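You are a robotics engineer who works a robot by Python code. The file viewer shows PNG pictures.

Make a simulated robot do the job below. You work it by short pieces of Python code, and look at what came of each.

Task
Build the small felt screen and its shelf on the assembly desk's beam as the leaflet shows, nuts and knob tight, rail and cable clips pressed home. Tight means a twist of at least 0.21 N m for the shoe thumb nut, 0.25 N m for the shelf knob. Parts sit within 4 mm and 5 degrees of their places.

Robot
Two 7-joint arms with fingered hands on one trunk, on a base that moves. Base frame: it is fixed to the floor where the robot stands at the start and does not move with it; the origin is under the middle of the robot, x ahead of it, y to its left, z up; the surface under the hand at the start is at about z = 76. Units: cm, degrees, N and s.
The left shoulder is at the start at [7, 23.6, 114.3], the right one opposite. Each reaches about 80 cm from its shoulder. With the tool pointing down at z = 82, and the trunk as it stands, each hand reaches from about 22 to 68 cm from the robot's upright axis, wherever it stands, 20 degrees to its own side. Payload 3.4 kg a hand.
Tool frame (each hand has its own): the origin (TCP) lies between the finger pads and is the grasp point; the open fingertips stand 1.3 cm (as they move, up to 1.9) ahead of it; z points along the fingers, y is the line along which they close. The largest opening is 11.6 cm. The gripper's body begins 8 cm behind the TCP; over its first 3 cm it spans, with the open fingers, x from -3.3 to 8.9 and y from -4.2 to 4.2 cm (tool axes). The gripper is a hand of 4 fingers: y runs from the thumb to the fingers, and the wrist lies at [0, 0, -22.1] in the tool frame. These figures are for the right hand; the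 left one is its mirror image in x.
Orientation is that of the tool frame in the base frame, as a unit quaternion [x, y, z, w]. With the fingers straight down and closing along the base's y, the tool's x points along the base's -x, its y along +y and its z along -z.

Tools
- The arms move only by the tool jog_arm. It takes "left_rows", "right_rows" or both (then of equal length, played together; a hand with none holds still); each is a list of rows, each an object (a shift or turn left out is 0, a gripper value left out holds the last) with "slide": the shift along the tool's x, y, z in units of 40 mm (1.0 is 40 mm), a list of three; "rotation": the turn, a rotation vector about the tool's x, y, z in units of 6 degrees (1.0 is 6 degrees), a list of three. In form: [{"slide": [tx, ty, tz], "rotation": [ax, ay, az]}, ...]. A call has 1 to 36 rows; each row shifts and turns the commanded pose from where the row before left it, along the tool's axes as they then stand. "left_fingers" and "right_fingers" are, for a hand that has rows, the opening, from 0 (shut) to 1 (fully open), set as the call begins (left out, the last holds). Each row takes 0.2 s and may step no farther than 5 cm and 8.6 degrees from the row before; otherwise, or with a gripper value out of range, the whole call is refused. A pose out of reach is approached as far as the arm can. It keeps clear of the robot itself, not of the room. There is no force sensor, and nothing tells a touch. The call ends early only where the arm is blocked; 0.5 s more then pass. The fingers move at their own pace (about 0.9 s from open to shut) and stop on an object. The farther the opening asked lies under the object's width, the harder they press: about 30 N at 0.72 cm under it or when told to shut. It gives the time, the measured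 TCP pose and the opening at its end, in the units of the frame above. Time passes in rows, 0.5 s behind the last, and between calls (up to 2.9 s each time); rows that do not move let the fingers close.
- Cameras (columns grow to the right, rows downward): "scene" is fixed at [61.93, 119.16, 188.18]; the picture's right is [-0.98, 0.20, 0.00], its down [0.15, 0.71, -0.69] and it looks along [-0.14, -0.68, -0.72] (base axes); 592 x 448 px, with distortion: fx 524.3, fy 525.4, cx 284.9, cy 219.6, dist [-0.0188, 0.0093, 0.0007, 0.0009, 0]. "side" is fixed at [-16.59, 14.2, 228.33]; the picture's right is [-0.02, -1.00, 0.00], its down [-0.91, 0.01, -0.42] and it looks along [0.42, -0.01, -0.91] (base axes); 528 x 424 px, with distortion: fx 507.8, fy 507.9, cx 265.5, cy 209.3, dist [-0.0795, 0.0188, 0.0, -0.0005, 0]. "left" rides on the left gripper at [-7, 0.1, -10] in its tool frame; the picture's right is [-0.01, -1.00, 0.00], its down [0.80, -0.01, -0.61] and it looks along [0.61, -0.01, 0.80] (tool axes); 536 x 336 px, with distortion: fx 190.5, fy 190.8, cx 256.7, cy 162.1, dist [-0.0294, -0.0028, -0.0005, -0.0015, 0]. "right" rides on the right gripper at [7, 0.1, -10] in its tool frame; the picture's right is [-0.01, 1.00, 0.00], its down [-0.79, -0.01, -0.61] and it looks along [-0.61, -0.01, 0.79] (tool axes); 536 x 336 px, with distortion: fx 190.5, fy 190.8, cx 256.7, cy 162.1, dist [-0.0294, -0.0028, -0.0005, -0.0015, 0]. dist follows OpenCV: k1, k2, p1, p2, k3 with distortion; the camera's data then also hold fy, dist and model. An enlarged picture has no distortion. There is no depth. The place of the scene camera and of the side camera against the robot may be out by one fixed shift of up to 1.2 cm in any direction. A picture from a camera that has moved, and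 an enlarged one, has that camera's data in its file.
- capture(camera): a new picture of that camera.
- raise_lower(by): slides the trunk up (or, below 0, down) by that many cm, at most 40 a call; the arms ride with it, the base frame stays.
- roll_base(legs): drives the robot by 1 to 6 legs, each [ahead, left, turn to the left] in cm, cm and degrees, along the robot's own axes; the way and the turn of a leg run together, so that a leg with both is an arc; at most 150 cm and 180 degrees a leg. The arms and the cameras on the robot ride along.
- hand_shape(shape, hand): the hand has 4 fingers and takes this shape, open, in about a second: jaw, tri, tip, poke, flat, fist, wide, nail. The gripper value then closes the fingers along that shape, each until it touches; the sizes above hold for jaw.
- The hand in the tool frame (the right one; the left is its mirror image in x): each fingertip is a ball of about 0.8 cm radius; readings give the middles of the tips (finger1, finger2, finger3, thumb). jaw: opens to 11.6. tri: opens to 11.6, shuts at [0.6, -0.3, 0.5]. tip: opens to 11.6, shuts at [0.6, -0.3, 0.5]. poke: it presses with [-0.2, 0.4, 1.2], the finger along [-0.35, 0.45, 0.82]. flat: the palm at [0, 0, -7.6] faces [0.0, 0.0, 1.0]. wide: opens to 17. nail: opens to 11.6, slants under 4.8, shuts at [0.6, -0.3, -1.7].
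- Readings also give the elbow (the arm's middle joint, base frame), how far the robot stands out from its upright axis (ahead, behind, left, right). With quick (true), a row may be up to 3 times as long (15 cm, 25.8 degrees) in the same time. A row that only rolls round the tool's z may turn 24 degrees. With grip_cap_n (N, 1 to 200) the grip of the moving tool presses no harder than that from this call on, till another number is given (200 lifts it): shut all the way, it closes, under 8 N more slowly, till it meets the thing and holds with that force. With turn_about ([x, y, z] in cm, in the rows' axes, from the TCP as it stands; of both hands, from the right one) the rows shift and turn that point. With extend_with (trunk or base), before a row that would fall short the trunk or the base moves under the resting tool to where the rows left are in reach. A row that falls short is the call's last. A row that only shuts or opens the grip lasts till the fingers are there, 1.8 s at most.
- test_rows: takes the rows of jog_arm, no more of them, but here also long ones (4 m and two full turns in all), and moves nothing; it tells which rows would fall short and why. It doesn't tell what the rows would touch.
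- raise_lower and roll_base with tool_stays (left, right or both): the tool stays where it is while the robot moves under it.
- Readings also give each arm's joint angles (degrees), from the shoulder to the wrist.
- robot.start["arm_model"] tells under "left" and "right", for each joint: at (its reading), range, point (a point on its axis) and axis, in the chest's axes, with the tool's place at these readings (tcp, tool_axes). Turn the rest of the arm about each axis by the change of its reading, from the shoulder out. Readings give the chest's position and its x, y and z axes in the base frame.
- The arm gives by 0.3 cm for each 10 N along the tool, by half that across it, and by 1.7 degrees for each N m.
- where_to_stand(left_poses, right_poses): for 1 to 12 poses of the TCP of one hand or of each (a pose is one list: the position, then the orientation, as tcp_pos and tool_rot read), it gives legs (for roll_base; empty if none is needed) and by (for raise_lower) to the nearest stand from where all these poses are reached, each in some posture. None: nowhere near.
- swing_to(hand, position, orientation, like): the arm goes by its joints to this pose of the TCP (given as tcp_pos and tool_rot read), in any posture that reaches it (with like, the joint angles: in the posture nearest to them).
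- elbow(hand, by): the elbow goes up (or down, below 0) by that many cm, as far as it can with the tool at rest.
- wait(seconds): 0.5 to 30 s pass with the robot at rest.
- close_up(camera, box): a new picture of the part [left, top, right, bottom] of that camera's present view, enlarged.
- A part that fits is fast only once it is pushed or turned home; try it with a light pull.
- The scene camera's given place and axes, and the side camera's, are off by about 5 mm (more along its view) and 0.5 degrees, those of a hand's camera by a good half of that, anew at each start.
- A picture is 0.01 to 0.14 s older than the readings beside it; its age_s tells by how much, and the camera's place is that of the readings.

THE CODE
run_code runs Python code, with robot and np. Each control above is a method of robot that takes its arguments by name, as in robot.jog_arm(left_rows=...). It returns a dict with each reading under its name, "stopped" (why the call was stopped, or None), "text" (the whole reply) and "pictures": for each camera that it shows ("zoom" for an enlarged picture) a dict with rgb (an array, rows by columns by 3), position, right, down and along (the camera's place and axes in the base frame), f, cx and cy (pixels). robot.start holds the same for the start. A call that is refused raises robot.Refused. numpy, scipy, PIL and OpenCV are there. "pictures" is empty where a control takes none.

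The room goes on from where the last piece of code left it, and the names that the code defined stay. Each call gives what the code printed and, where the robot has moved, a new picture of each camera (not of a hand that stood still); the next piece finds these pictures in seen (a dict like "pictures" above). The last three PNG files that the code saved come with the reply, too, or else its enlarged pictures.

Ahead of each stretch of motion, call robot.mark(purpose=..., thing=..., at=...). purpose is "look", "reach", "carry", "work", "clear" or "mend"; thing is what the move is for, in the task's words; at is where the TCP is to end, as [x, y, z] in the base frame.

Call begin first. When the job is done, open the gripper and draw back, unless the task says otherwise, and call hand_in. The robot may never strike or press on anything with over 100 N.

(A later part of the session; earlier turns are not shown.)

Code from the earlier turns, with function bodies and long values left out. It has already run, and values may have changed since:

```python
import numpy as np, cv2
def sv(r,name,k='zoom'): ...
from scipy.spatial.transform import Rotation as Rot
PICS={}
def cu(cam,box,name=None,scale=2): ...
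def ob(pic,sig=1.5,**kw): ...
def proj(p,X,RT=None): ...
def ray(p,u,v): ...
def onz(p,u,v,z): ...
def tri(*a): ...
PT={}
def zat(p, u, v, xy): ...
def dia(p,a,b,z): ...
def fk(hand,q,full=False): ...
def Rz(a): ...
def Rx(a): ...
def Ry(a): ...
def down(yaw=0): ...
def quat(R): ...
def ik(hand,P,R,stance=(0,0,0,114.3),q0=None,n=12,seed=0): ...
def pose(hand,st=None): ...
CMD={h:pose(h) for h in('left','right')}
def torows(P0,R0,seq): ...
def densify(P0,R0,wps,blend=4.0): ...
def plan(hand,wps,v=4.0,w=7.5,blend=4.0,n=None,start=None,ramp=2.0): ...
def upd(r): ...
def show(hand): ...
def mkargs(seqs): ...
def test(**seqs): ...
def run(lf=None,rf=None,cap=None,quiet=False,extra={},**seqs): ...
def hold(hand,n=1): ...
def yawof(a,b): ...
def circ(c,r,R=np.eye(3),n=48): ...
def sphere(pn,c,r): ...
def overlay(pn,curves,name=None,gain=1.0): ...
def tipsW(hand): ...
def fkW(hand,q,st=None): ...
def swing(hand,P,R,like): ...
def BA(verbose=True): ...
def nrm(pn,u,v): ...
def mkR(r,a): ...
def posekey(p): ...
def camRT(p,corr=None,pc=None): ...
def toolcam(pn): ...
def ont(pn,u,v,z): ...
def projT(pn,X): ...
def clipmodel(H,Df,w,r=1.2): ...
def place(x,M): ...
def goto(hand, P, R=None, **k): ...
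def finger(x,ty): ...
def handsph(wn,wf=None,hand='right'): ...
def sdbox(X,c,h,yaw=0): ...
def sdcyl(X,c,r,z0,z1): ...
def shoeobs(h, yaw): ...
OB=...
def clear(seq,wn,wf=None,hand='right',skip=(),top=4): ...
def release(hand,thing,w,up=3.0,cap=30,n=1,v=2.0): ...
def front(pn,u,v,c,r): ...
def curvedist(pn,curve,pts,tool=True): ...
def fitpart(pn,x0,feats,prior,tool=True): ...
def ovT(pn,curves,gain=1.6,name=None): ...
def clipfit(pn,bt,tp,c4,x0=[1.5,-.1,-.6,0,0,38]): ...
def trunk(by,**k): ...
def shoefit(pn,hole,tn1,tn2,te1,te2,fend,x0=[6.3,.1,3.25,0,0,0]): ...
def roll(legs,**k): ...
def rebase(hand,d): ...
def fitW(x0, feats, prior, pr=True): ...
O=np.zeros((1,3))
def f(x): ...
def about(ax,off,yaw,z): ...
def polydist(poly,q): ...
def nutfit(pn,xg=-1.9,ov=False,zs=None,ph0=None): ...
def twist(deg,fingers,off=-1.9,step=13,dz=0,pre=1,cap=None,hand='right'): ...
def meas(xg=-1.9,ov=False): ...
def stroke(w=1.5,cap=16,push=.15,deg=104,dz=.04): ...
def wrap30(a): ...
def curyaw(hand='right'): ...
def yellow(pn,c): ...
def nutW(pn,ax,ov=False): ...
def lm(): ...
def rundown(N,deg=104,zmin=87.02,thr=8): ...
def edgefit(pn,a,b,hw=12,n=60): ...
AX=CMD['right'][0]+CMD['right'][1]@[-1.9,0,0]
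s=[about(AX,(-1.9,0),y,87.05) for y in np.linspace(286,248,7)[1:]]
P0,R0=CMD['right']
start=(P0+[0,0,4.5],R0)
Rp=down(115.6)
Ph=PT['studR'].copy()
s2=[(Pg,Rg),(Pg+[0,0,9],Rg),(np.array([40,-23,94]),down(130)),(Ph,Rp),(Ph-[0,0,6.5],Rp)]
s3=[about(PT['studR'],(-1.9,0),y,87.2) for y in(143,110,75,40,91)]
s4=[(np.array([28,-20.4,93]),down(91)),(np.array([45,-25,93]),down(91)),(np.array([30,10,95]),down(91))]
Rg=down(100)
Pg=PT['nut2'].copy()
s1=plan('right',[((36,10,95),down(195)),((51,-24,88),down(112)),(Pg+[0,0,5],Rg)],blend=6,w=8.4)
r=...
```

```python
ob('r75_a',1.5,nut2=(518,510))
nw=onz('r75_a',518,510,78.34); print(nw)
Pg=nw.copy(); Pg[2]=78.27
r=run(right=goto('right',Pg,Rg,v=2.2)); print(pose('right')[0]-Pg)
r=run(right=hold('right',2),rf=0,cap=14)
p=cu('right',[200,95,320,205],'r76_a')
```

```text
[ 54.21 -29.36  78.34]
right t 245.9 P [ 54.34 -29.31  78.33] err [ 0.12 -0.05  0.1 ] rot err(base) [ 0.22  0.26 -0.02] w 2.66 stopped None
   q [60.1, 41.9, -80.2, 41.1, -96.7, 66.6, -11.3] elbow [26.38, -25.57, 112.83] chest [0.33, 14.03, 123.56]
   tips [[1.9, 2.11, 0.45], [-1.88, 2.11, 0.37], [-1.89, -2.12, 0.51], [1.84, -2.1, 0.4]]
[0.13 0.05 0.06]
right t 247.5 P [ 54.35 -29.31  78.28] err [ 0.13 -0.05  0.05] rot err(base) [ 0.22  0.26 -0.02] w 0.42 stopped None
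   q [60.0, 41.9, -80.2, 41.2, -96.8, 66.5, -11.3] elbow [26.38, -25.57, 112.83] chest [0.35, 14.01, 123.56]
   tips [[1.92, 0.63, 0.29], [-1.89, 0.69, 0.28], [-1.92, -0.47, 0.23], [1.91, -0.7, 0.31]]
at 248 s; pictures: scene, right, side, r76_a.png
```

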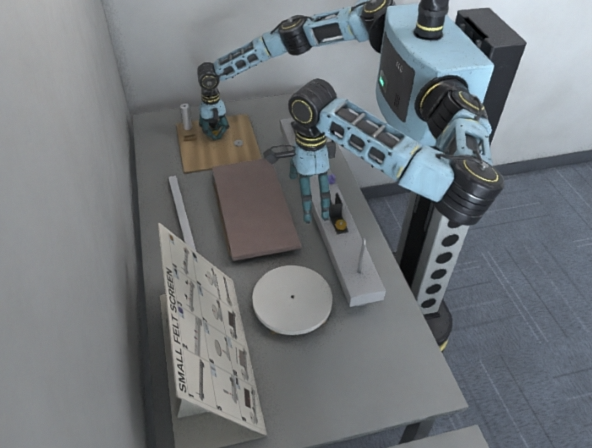

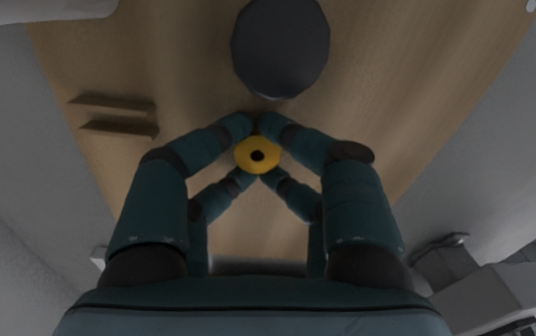

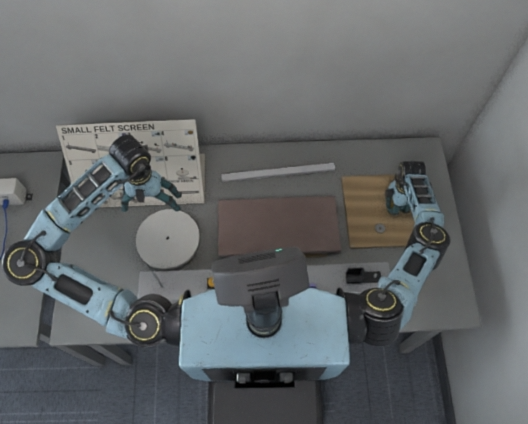

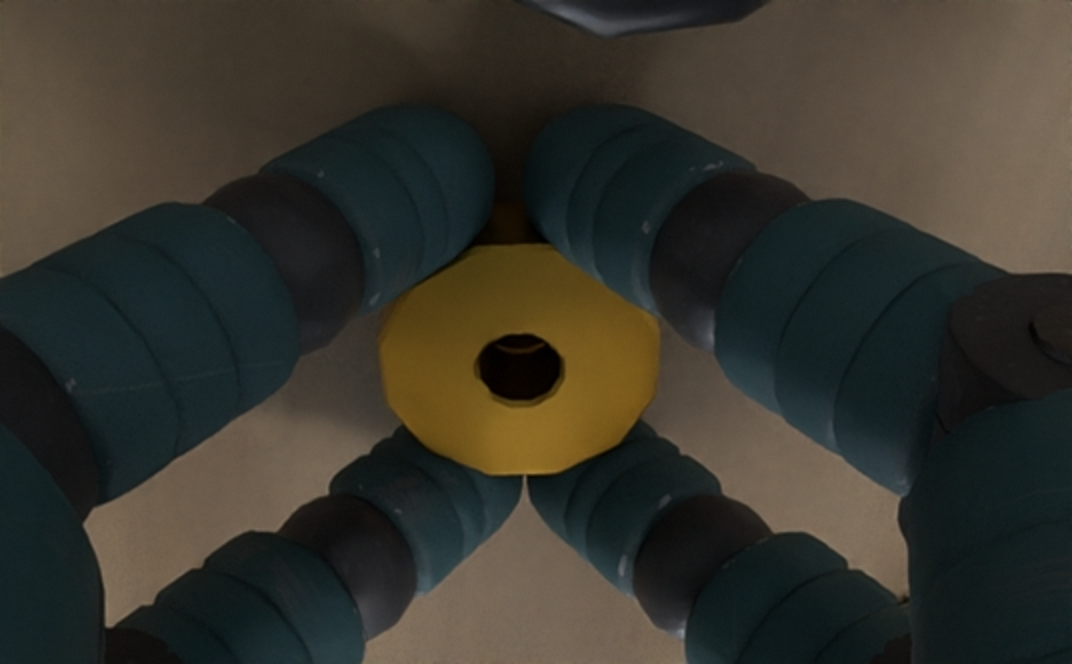

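```python
print('nut in tool',ont('r76_a',520,370,-.07))
Rp=down(115.6); Ph=PT['studR'].copy(); Ph[2]=94.0
robot.mark(purpose='carry',thing='shoe thumb nut',at=[round(Ph[0],1),round(Ph[1],1),87.6])
s=plan('right',[(CMD['right'][0]+[0,0,8],CMD['right'][1]),((41,-23,94),down(108)),(Ph,Rp)],blend=5,v=3.5,ramp=2.5)
print(clear(s,-.3,skip=['nut2','tray','table']))
r=test(right=s+[(Ph-[0,0,6.5],Rp)])
if 'every row' in r['text']:
    r=run(right=s)
    p=cu('right',[200,70,320,205],'r77_a')
    print(proj('r77_a',PT['studR']))
    p=cu('left',[470,100,536,170],'l77')
```

```text
nut in tool [-0.07  0.01 -0.07]
[('knob', 1.13), ('sh2', 2.86), ('rack', 2.92), ('post', 5.27)]
every row is in reach
right fingertips at the last pose, as now bent (base frame): [[28.5, -20.5, 87.2], [26.7, -17.1, 87.2], [27.8, -16.6, 87.2], [29.6, -20.0, 87.2]]
right t 251.0 P [ 28.2  -18.58  93.99] err [ 0.09 -0.05 -0.01] rot err(base) [-0.17  0.38 -0.02] w 0.31 stopped None
   q [62.7, 100.0, -81.5, 142.9, -102.1, 75.6, 19.2] elbow [5.24, -36.85, 124.56] chest [0.03, 14.1, 123.22]
   tips [[1.91, 0.33, 0.18], [-1.85, 0.61, 0.3], [-1.92, -0.47, 0.23], [1.92, -0.42, 0.25]]
[522.48 217.21]
at 251 s; pictures: scene, right, side, r77_a.png, l77.png
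```

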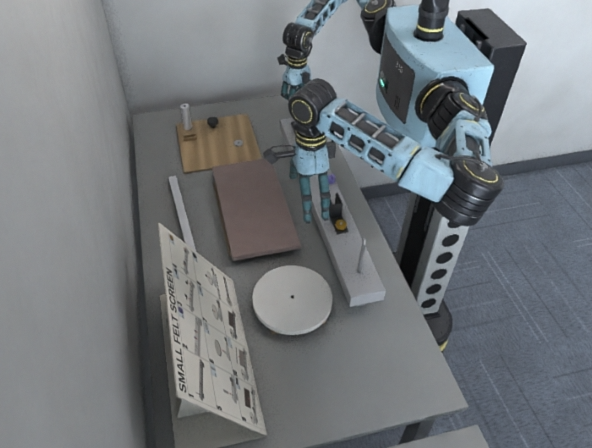

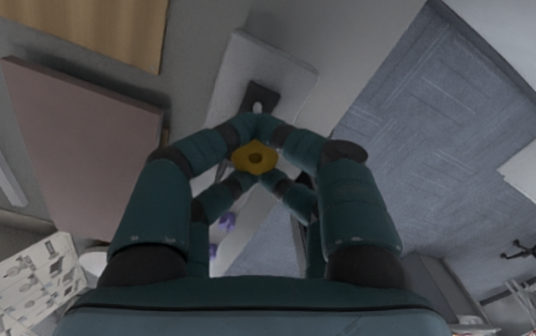

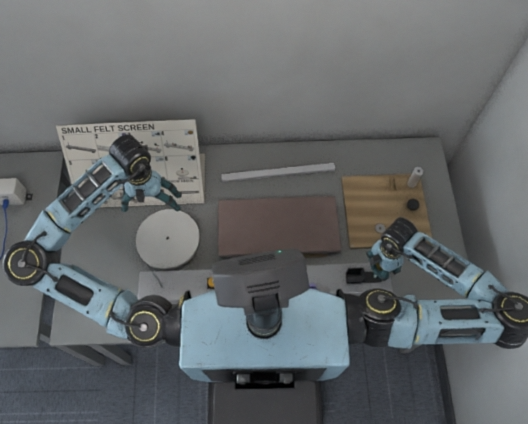

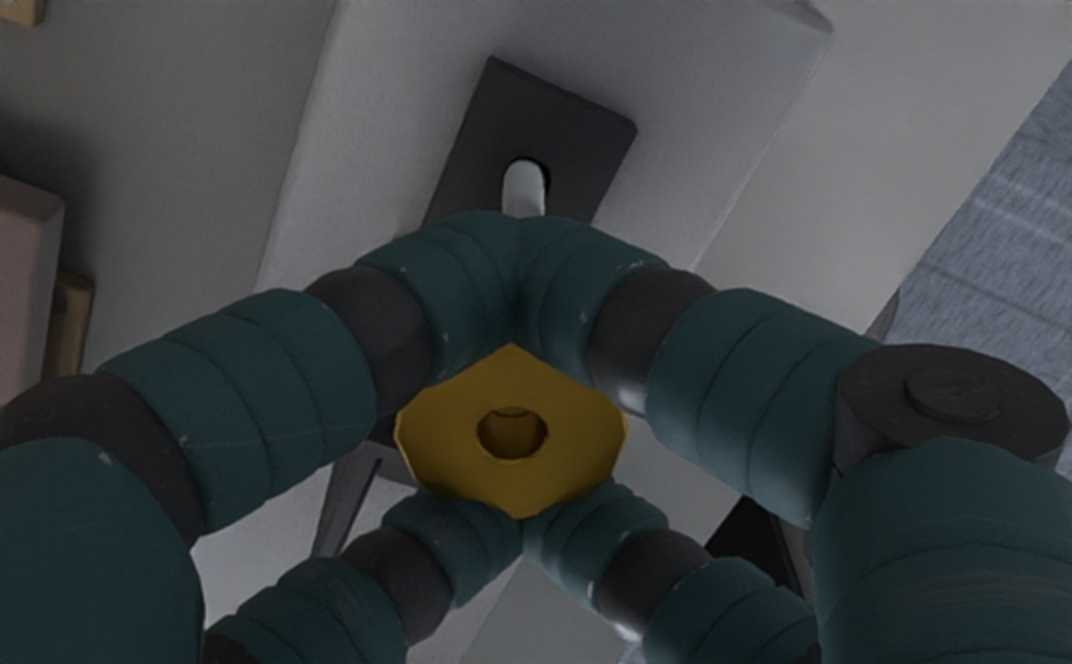

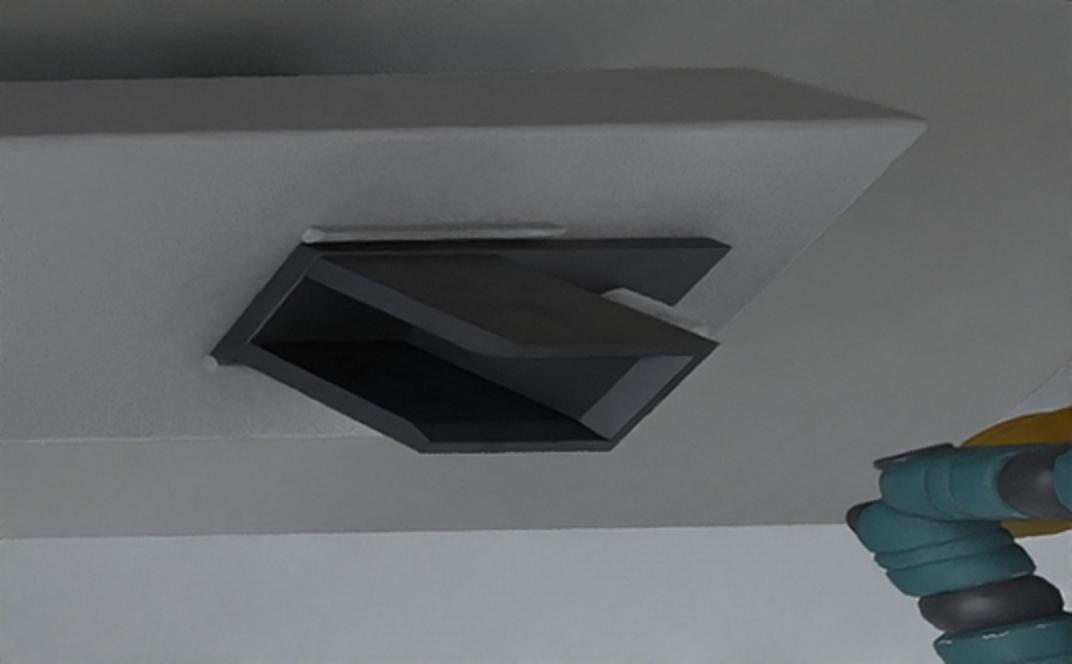

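```python
def pt(a,r=1.45,z=.04): return np.array([[r*np.cos(np.radians(a)),r*np.sin(np.radians(a)),z]])
print('upright reference'); x=fitpart('r76_a',[0,0,-.07,0,0,0],[(O,(520,370)),(pt(75),(661,332)),(pt(105),(653,387)),(pt(-75),(380,334)),(pt(-105),(388,390)),(pt(165),(555,473)),(pt(195),(486,474)),(circ([0,0,.93],.43),[(520,351)])],[1,1,1,2,3,10])
print('now'); x=fitpart('r77_a',[0,0,-.07,0,0,0],[(O,(511.5,434)),(pt(90),(628,432)),(pt(-90),(394,432)),(pt(180),(518,519)),(pt(120),(611,478)),(pt(-120),(418,482)),(circ([0,0,.93],.43),[(512,415)])],[1,1,1,2,3,10])
print('bottom',place(x,np.array([[0,0,1.4]])))
P,R=pose('right'); sw=onz('r77_a',524,159,85.6)-.375*R[:,0]; print('stud',sw,PT['studR'], 'same measure at the left stud',onz('r30_a',517,151,85.6)-.375*Rot.from_quat(PICS['r30_a']['rot']).as_matrix()[:,0]-PT['studL'])
p=cu('scene',[270,70,330,130],'c77')
print(proj('c77',P+R@x[:3]))
```

```text
upright reference
fit [ 0.19  0.02 -0.36  0.61 -2.11  0.11] sd [0.04 0.01 0.06 1.12 0.85 0.66] res [ 0.2 -2.2 -0.6 -0.5  0.9  2.7  0.3 -0.3 -1.   2.4 -0.  -1.3  0.2 -1.5  0.6  0.2  0.  -0.3  0.3 -0.7  0. ]
now
fit [ 0.19 -0.13 -0.64 -1.87  1.77 -2.08] sd [0.06 0.01 0.08 1.28 1.16 0.95] res [-0.2  0.4  0.6 -0.4  0.3  1.1 -0.7 -0.2  0.6 -0.9 -0.6 -1.8  1.3  0.2 -0.1 -0.6 -0.9  0.6 -0.2]
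bottom [[ 0.24 -0.09  0.76]]
stud [ 28.1  -18.61  85.6 ] [ 28.11 -18.53  87.41] same measure at the left stud [ 0.   -0.   -1.75]
[530.73 465.5 ]
at 251 s; pictures: c77.png
```

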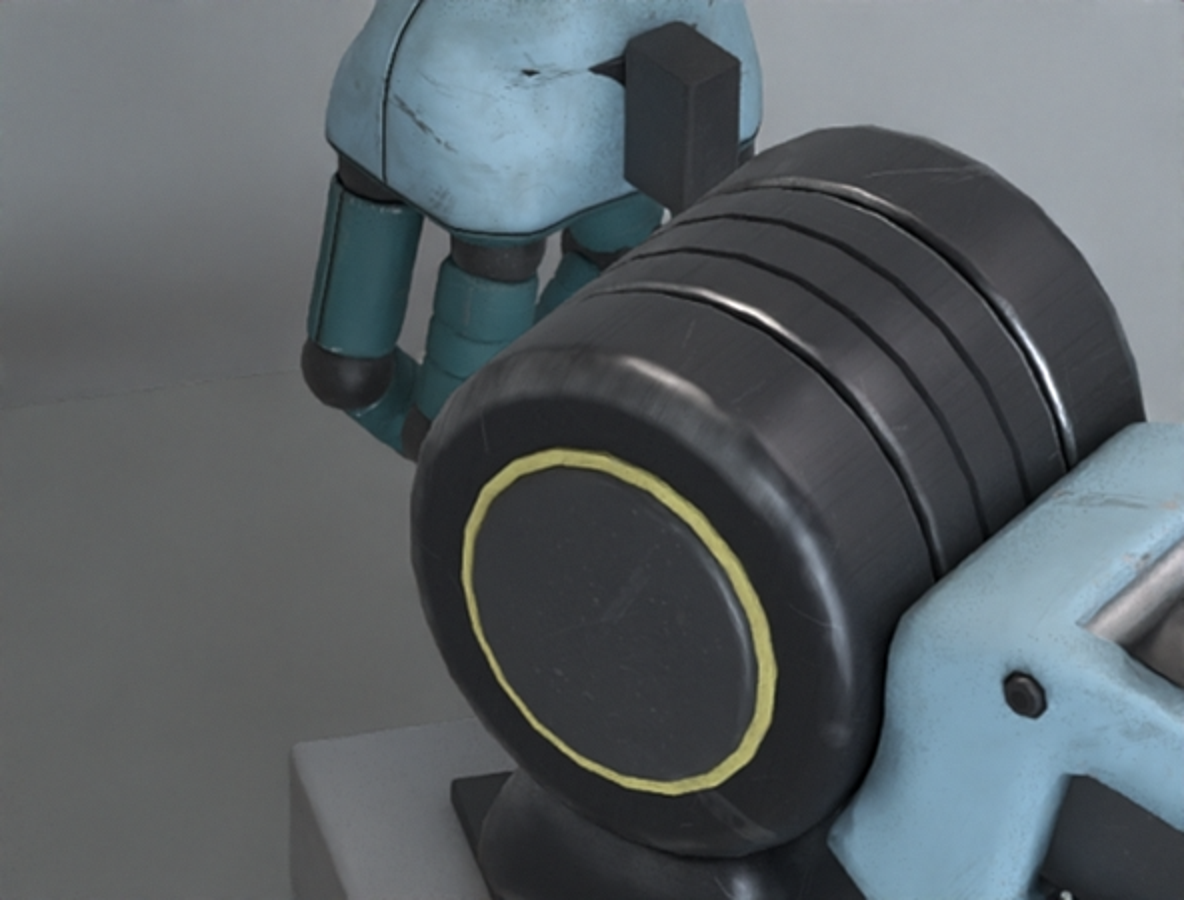

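```python
p=cu('side',[355,240,415,295],'s77')
top=P+R@[0,-.13,-.43]
overlay('s77',[circ(top,1.46),circ(top-[0,0,.95],1.48),circ(PT['studR'],.3)]+[sphere('s77',t,.8) for t in tipsW('right')[:3]],gain=1.5)
overlay('l77',[circ(top,1.46),circ(top-[0,0,.95],1.48),circ(PT['studR'],.3)]+[sphere('l77',t,.8) for t in tipsW('right')[1:3]],gain=1.5)
```

```text
at 251 s; pictures: s77.png, ov_s77.png, ov_l77.png
```

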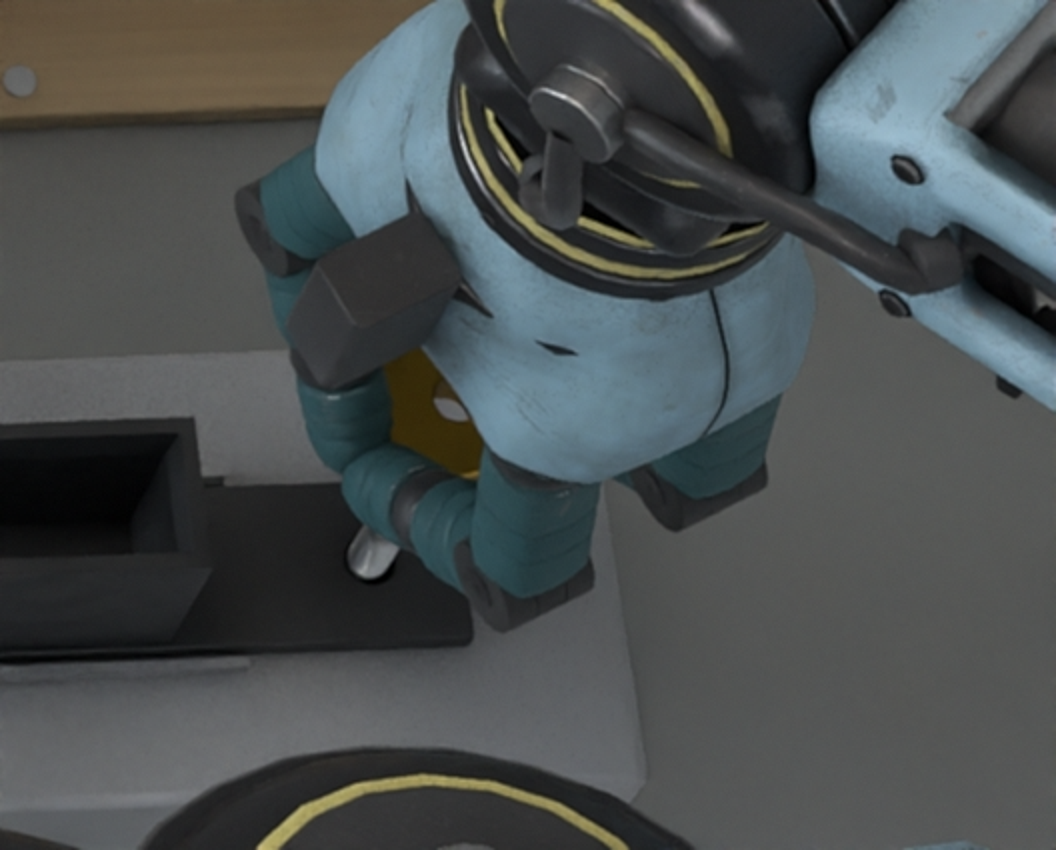

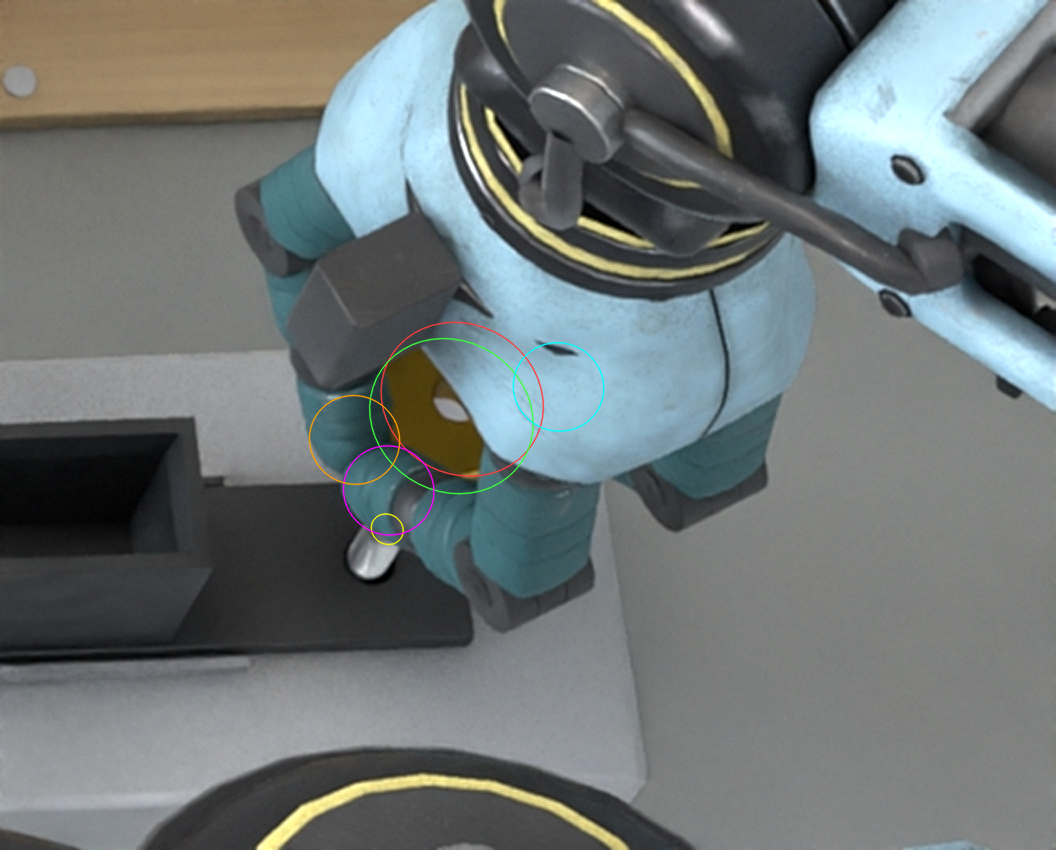

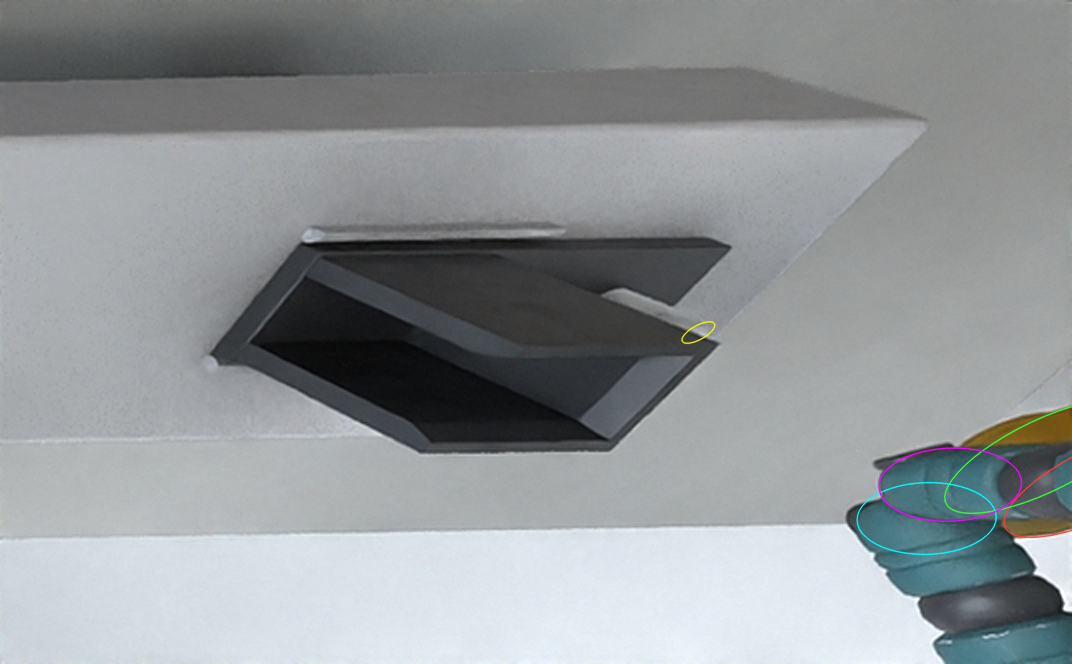

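```python
nb=np.array([.02,-.09,1.02]); d=sw-(P+R@nb); d[2]=0; print(d)
Pc,Rc=CMD['right']; Pn=Pc+d; at=lambda z:(np.array([Pn[0],Pn[1],z]),Rc)
s=plan('right',[at(88.8)],v=2.2,ramp=1.5)+[at(88.65),at(88.45),at(88.25),at(88.0)]
r=run(right=s)
p=cu('right',[200,70,320,205],'r78_a')
```

```text
[-0.18 -0.05  0.  ]
right t 253.0 P [ 27.97 -18.67  88.09] err [ 0.04 -0.08  0.09] rot err(base) [-0.2   0.54 -0.18] w 0.27 stopped None
   q [55.6, 95.0, -87.3, 137.9, -112.6, 67.6, 22.1] elbow [7.57, -36.97, 123.39] chest [0.04, 14.1, 123.22]
   tips [[1.91, 0.33, 0.18], [-1.83, 0.41, 0.25], [-1.9, -0.35, 0.34], [1.98, -0.38, 0.25]]
at 253 s; pictures: scene, right, side, r78_a.png
```

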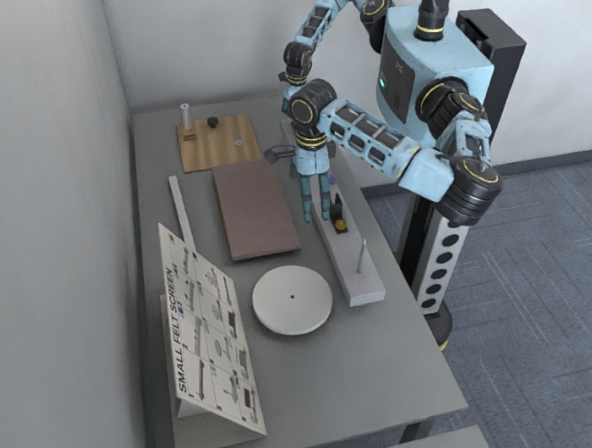

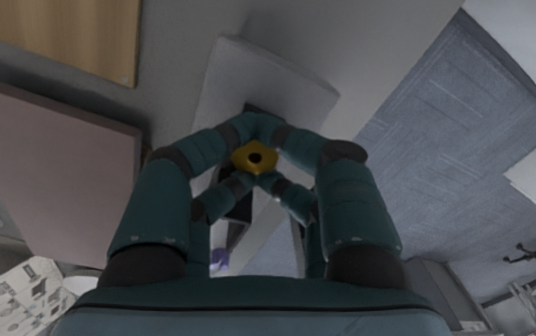

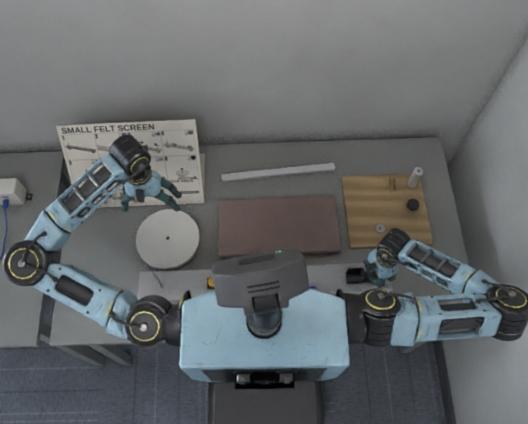

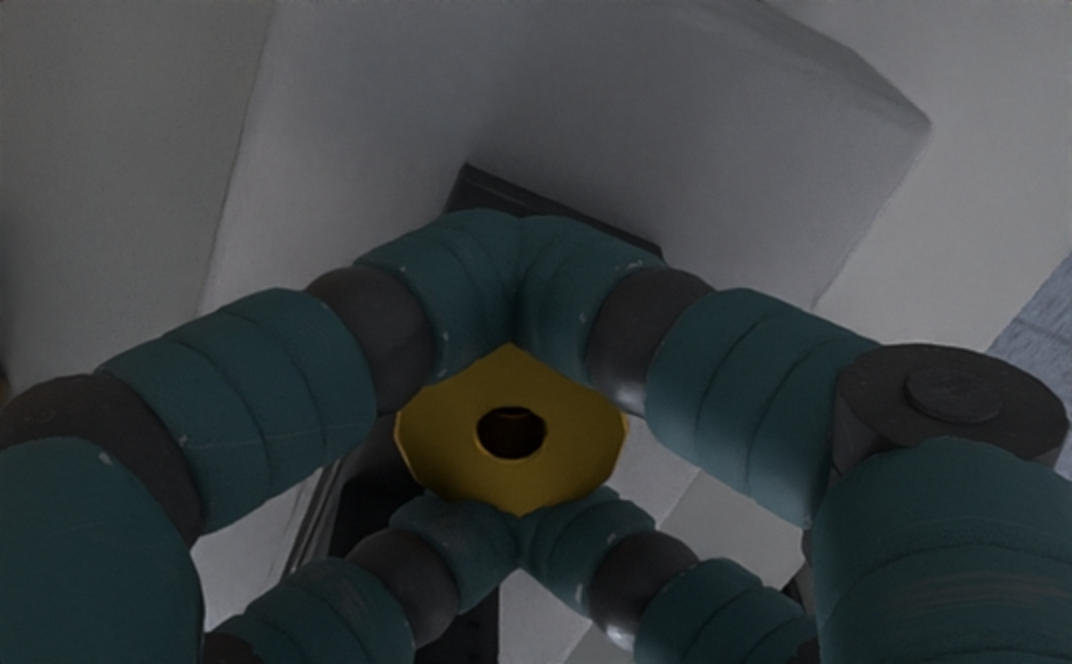

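```python
r=run(right=[at(z) for z in(87.75,87.5,87.25,87.0)])
p=cu('right',[200,70,320,205],'r79_a')
```

```text
right t 254.1 P [ 28.1  -18.48  87.28] err [0.17 0.11 0.28] rot err(base) [-0.01  0.41 -0.18] w 0.27 stopped None
   q [54.7, 94.0, -88.0, 136.9, -113.9, 66.4, 22.5] elbow [8.04, -37.05, 122.61] chest [0.02, 14.13, 123.23]
   tips [[1.91, 0.33, 0.18], [-1.83, 0.41, 0.25], [-1.9, -0.35, 0.34], [1.98, -0.38, 0.25]]
at 254 s; pictures: scene, right, side, r79_a.png
```

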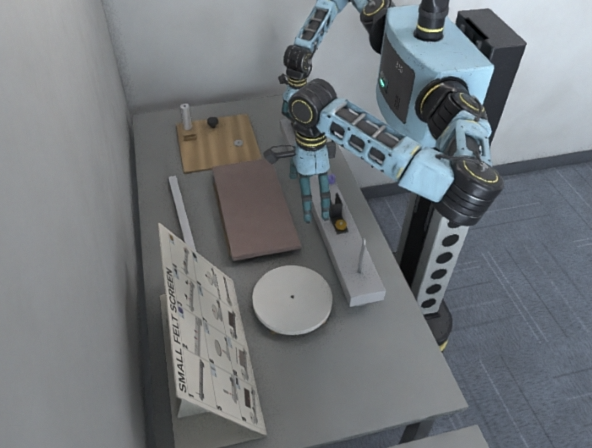

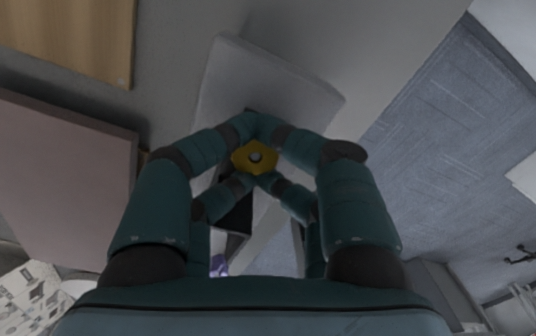

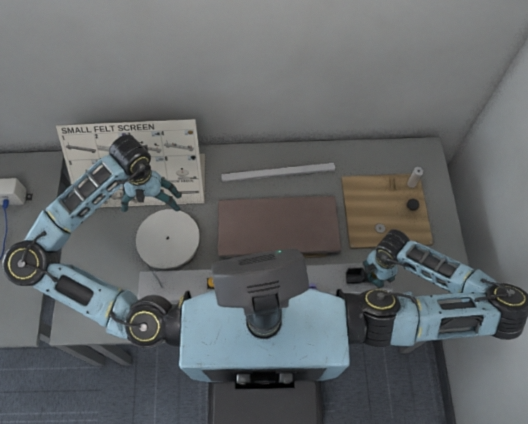

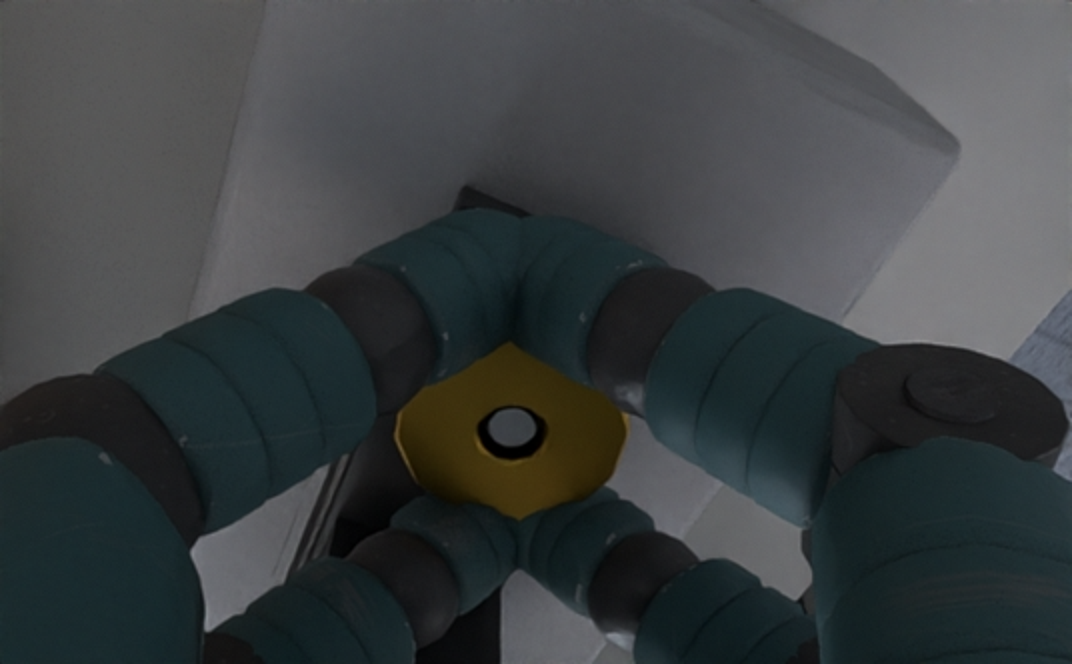

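```python
Pc,Rc=CMD['right']; AX=Pc+Rc@[0,-.1,0]+[.03,.0,0]; print(AX)
robot.mark(purpose='work',thing='shoe thumb nut',at=[28.1,-20.4,87.1])
s=[about(AX,(0,-.1),y,87.03) for y in np.linspace(115.6,68.6,7)[1:]]
r=run(right=s)
Y0=91.6
s=[about(AX,(-1.9*min(1,t*2.5),0),y,z) for t,y,z in zip(np.linspace(0,1,10)[1:],np.linspace(68.6,Y0+52,10)[1:],[87.3,87.45]+[87.5]*7)]
print(clear([(P+PT['studR']*[1,1,0]-AX*[1,1,0],R) for P,R in s],3.7,skip=['studR']))
r=test(right=s+[about(AX,(-1.9,0),y,87.1) for y in(120,90,60,39)])
if 'every row' in r['text']:
    r=run(right=hold('right',1)+s,rf=3.7/11.6,cap=16)
    o=meas(ov=True)
```

```text
[ 28.05 -18.54  87.  ]
right t 255.9 P [ 28.08 -18.59  87.21] err [ 0.12 -0.08  0.18] rot err(base) [0.12 0.22 0.37] w 0.27 stopped None
   q [53.3, 94.1, -86.8, 136.8, -113.7, 65.9, 68.9] elbow [7.75, -36.94, 122.81] chest [0.23, 14.18, 123.16]
   tips [[1.83, 0.21, 0.25], [-1.83, 0.41, 0.25], [-1.93, -0.23, 0.17], [1.98, -0.38, 0.25]]
[('sh2', 0.33), ('beam', 0.95), ('table', 9.9), ('panel', 11.5)]
every row is in reach
right fingertips at the last pose, as now bent (base frame): [[25.0, -20.8, 86.9], [27.9, -18.3, 86.9], [28.3, -18.8, 86.9], [25.3, -21.4, 86.9]]
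right t 259.2 P [ 29.67 -19.74  87.62] err [ 0.09 -0.07  0.12] rot err(base) [-0.22  0.43  0.04] w 3.74 stopped None
   q [50.4, 93.3, -81.3, 133.5, -110.8, 67.0, -9.1] elbow [8.27, -37.02, 122.75] chest [0.17, 14.08, 123.11]
   tips [[1.91, 2.68, 0.47], [-1.9, 2.71, 0.55], [-1.97, -2.69, 0.48], [1.89, -2.63, 0.59]]
r74 {'xy': [-1.98, -0.1], 'above': 0.205, 'phase': 25.0, 'rms': 3.81, 'n': 761} err [ 0.09 -0.07  0.12] yawerr 0.04 t 259.2 w 3.74
at 259 s; pictures: scene, right, side, r74.png, ov_r74.png
```

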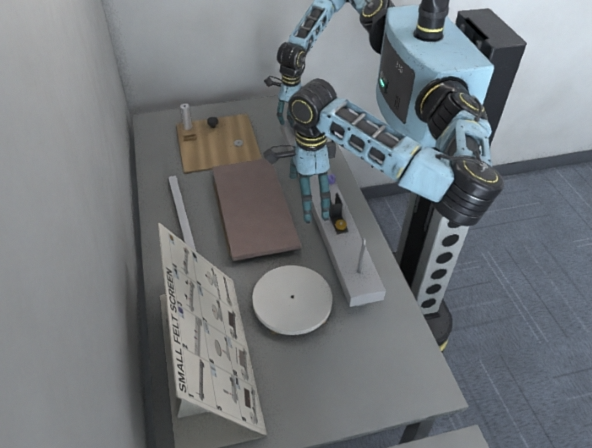

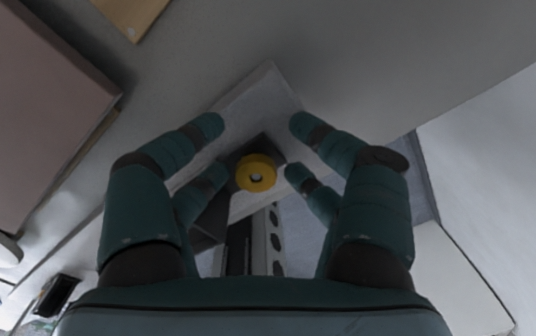

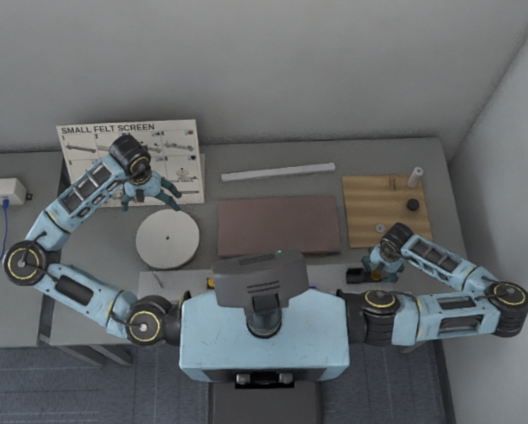

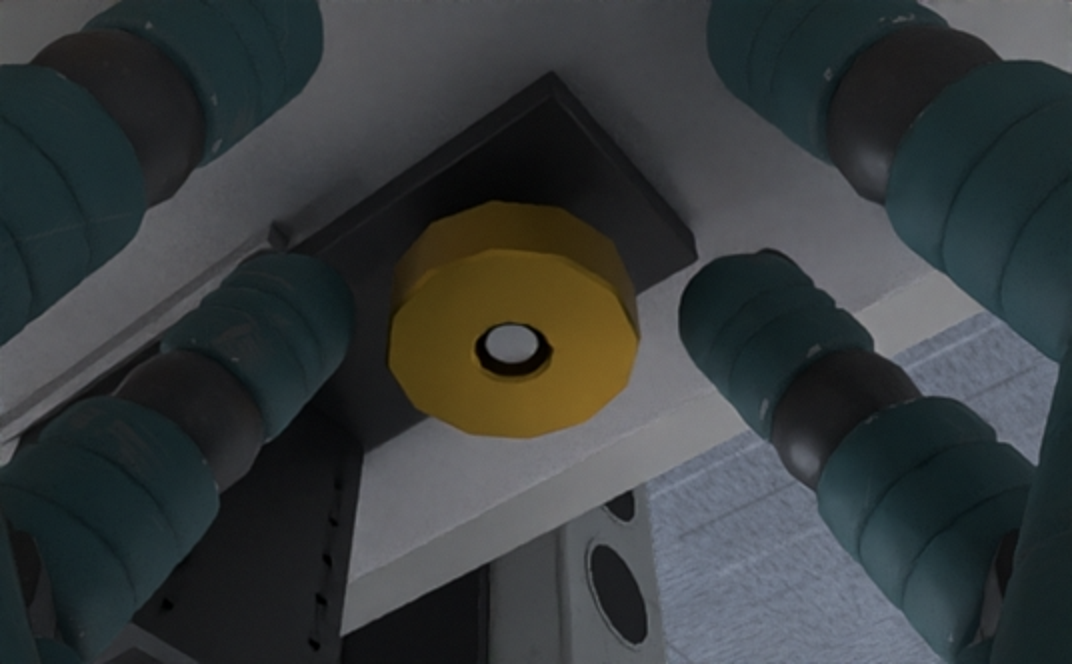

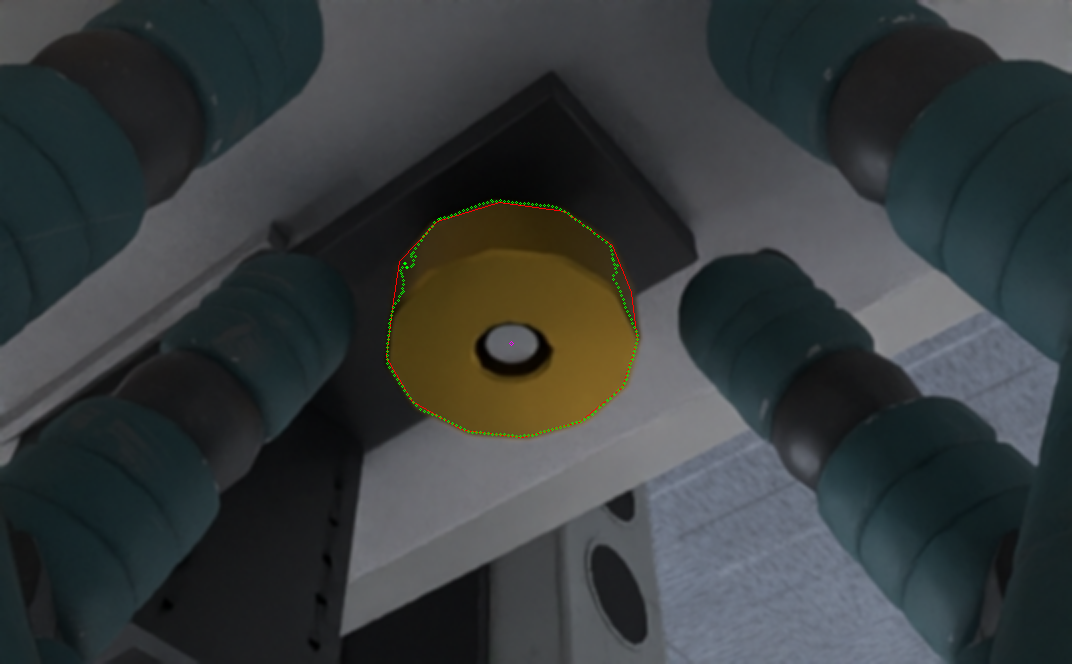

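```python
AX=AX+CMD['right'][1]@[-.07,-.1,0]
ZN=[87.5]
def rstroke(deg=104,cap=16,w=1.5,push=.08,pre=1,n=None,quick=True):
    y0=curyaw(); n=n or int(np.ceil(deg/13)); z0=ZN[0]; ZN[0]=max(z0-.125*deg/360,87.0)
    s=[about(AX,(-1.9,0),y,z-push) for y,z in zip(np.linspace(y0,y0-deg,n+1)[1:],np.linspace(z0,ZN[0],n+1)[1:])]
    return run(right=hold('right',pre)+s,rf=w/11.6,cap=cap,quiet=True,extra={'quick':True} if quick else {})
def rback(deg=104):
    y0=curyaw(); n=int(np.ceil(deg/13))
    s=[about(AX,(-1.9,0),y,ZN[0]) for y in np.linspace(y0,y0+deg,n+1)[1:]]
    return run(right=hold('right',1)+s,rf=3.7/11.6,quiet=True,extra={'quick':True})
def yawerr(hand='right'): return np.degrees(Rot.from_matrix(pose(hand)[1]@CMD[hand][1].T).as_rotvec())[2]
NS=0
def ratchet(N,o):
    global NS
    for i in range(N):
        r=rstroke(); NS+=1; o2=meas(); d=wrap30(o2['phase']-o['phase']); print('   stroke',NS,'slip %.1f z %.2f'%(d,ZN[0]))
        if r['stopped'] or yawerr()>.65 or abs(o2['xy'][0]+1.9)>.3: return o2
        r=rback(); o=meas()
        if r['stopped']: return o
    return o
o=ratchet(6,o)
```

```text
r75 {'xy': [-1.86, -0.03], 'above': 0.19, 'phase': 16.9, 'rms': 4.3, 'n': 619} err [-0.03 -0.06  0.11] yawerr -0.08 t 262.7 w 1.82
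   stroke 1 slip -8.1 z 87.46
r76 {'xy': [-1.82, 0.02], 'above': 0.129, 'phase': 29.3, 'rms': 3.86, 'n': 741} err [ 0.06 -0.05  0.13] yawerr -0.22 t 265.8 w 3.72
r77 {'xy': [-1.82, -0.04], 'above': 0.103, 'phase': 24.7, 'rms': 2.94, 'n': 619} err [0.05 0.02 0.06] yawerr -0.34 t 273.1 w 2.02
   stroke 2 slip -4.6 z 87.43
r78 {'xy': [-1.84, 0.07], 'above': 0.088, 'phase': 4.9, 'rms': 3.2, 'n': 735} err [ 0.17 -0.09  0.3 ] yawerr -0.22 t 276.2 w 3.69
r79 {'xy': [-1.81, -0.04], 'above': 0.058, 'phase': 6.2, 'rms': 2.73, 'n': 584} err [ 0.12 -0.1   0.3 ] yawerr -0.23 t 283.5 w 2.0
   stroke 3 slip 1.3 z 87.39
r80 {'xy': [-1.85, 0.05], 'above': 0.059, 'phase': 24.9, 'rms': 2.95, 'n': 754} err [ 0.07 -0.03  0.24] yawerr -0.07 t 286.7 w 3.64
r81 {'xy': [-1.77, -0.03], 'above': 0.023, 'phase': 24.8, 'rms': 3.45, 'n': 607} err [0.01 0.05 0.26] yawerr -0.34 t 290.3 w 1.73
   stroke 4 slip -0.1 z 87.36
r82 {'xy': [-1.81, 0.07], 'above': 0.001, 'phase': 5.3, 'rms': 3.69, 'n': 762} err [0.   0.06 0.19] yawerr 0.04 t 293.4 w 3.7
r83 {'xy': [-1.77, -0.02], 'above': -0.013, 'phase': 0.6, 'rms': 2.56, 'n': 587} err [0.06 0.   0.17] yawerr -0.23 t 296.9 w 1.92
   stroke 5 slip -4.7 z 87.32
r84 {'xy': [-1.8, 0.09], 'above': -0.056, 'phase': 15.5, 'rms': 3.68, 'n': 744} err [0.15 0.12 0.27] yawerr -0.18 t 300.0 w 3.58
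r85 {'xy': [-1.77, -0.03], 'above': -0.107, 'phase': 5.6, 'rms': 3.76, 'n': 612} err [ 0.09 -0.17  0.19] yawerr -0.45 t 303.5 w 1.78
   stroke 6 slip -9.9 z 87.28
r86 {'xy': [-1.74, 0.09], 'above': -0.139, 'phase': 23.3, 'rms': 2.78, 'n': 733} err [ 0.1  -0.03  0.28] yawerr -0.07 t 306.6 w 3.65
at 307 s; pictures: scene, side, r84.png, r85.png, r86.png
```

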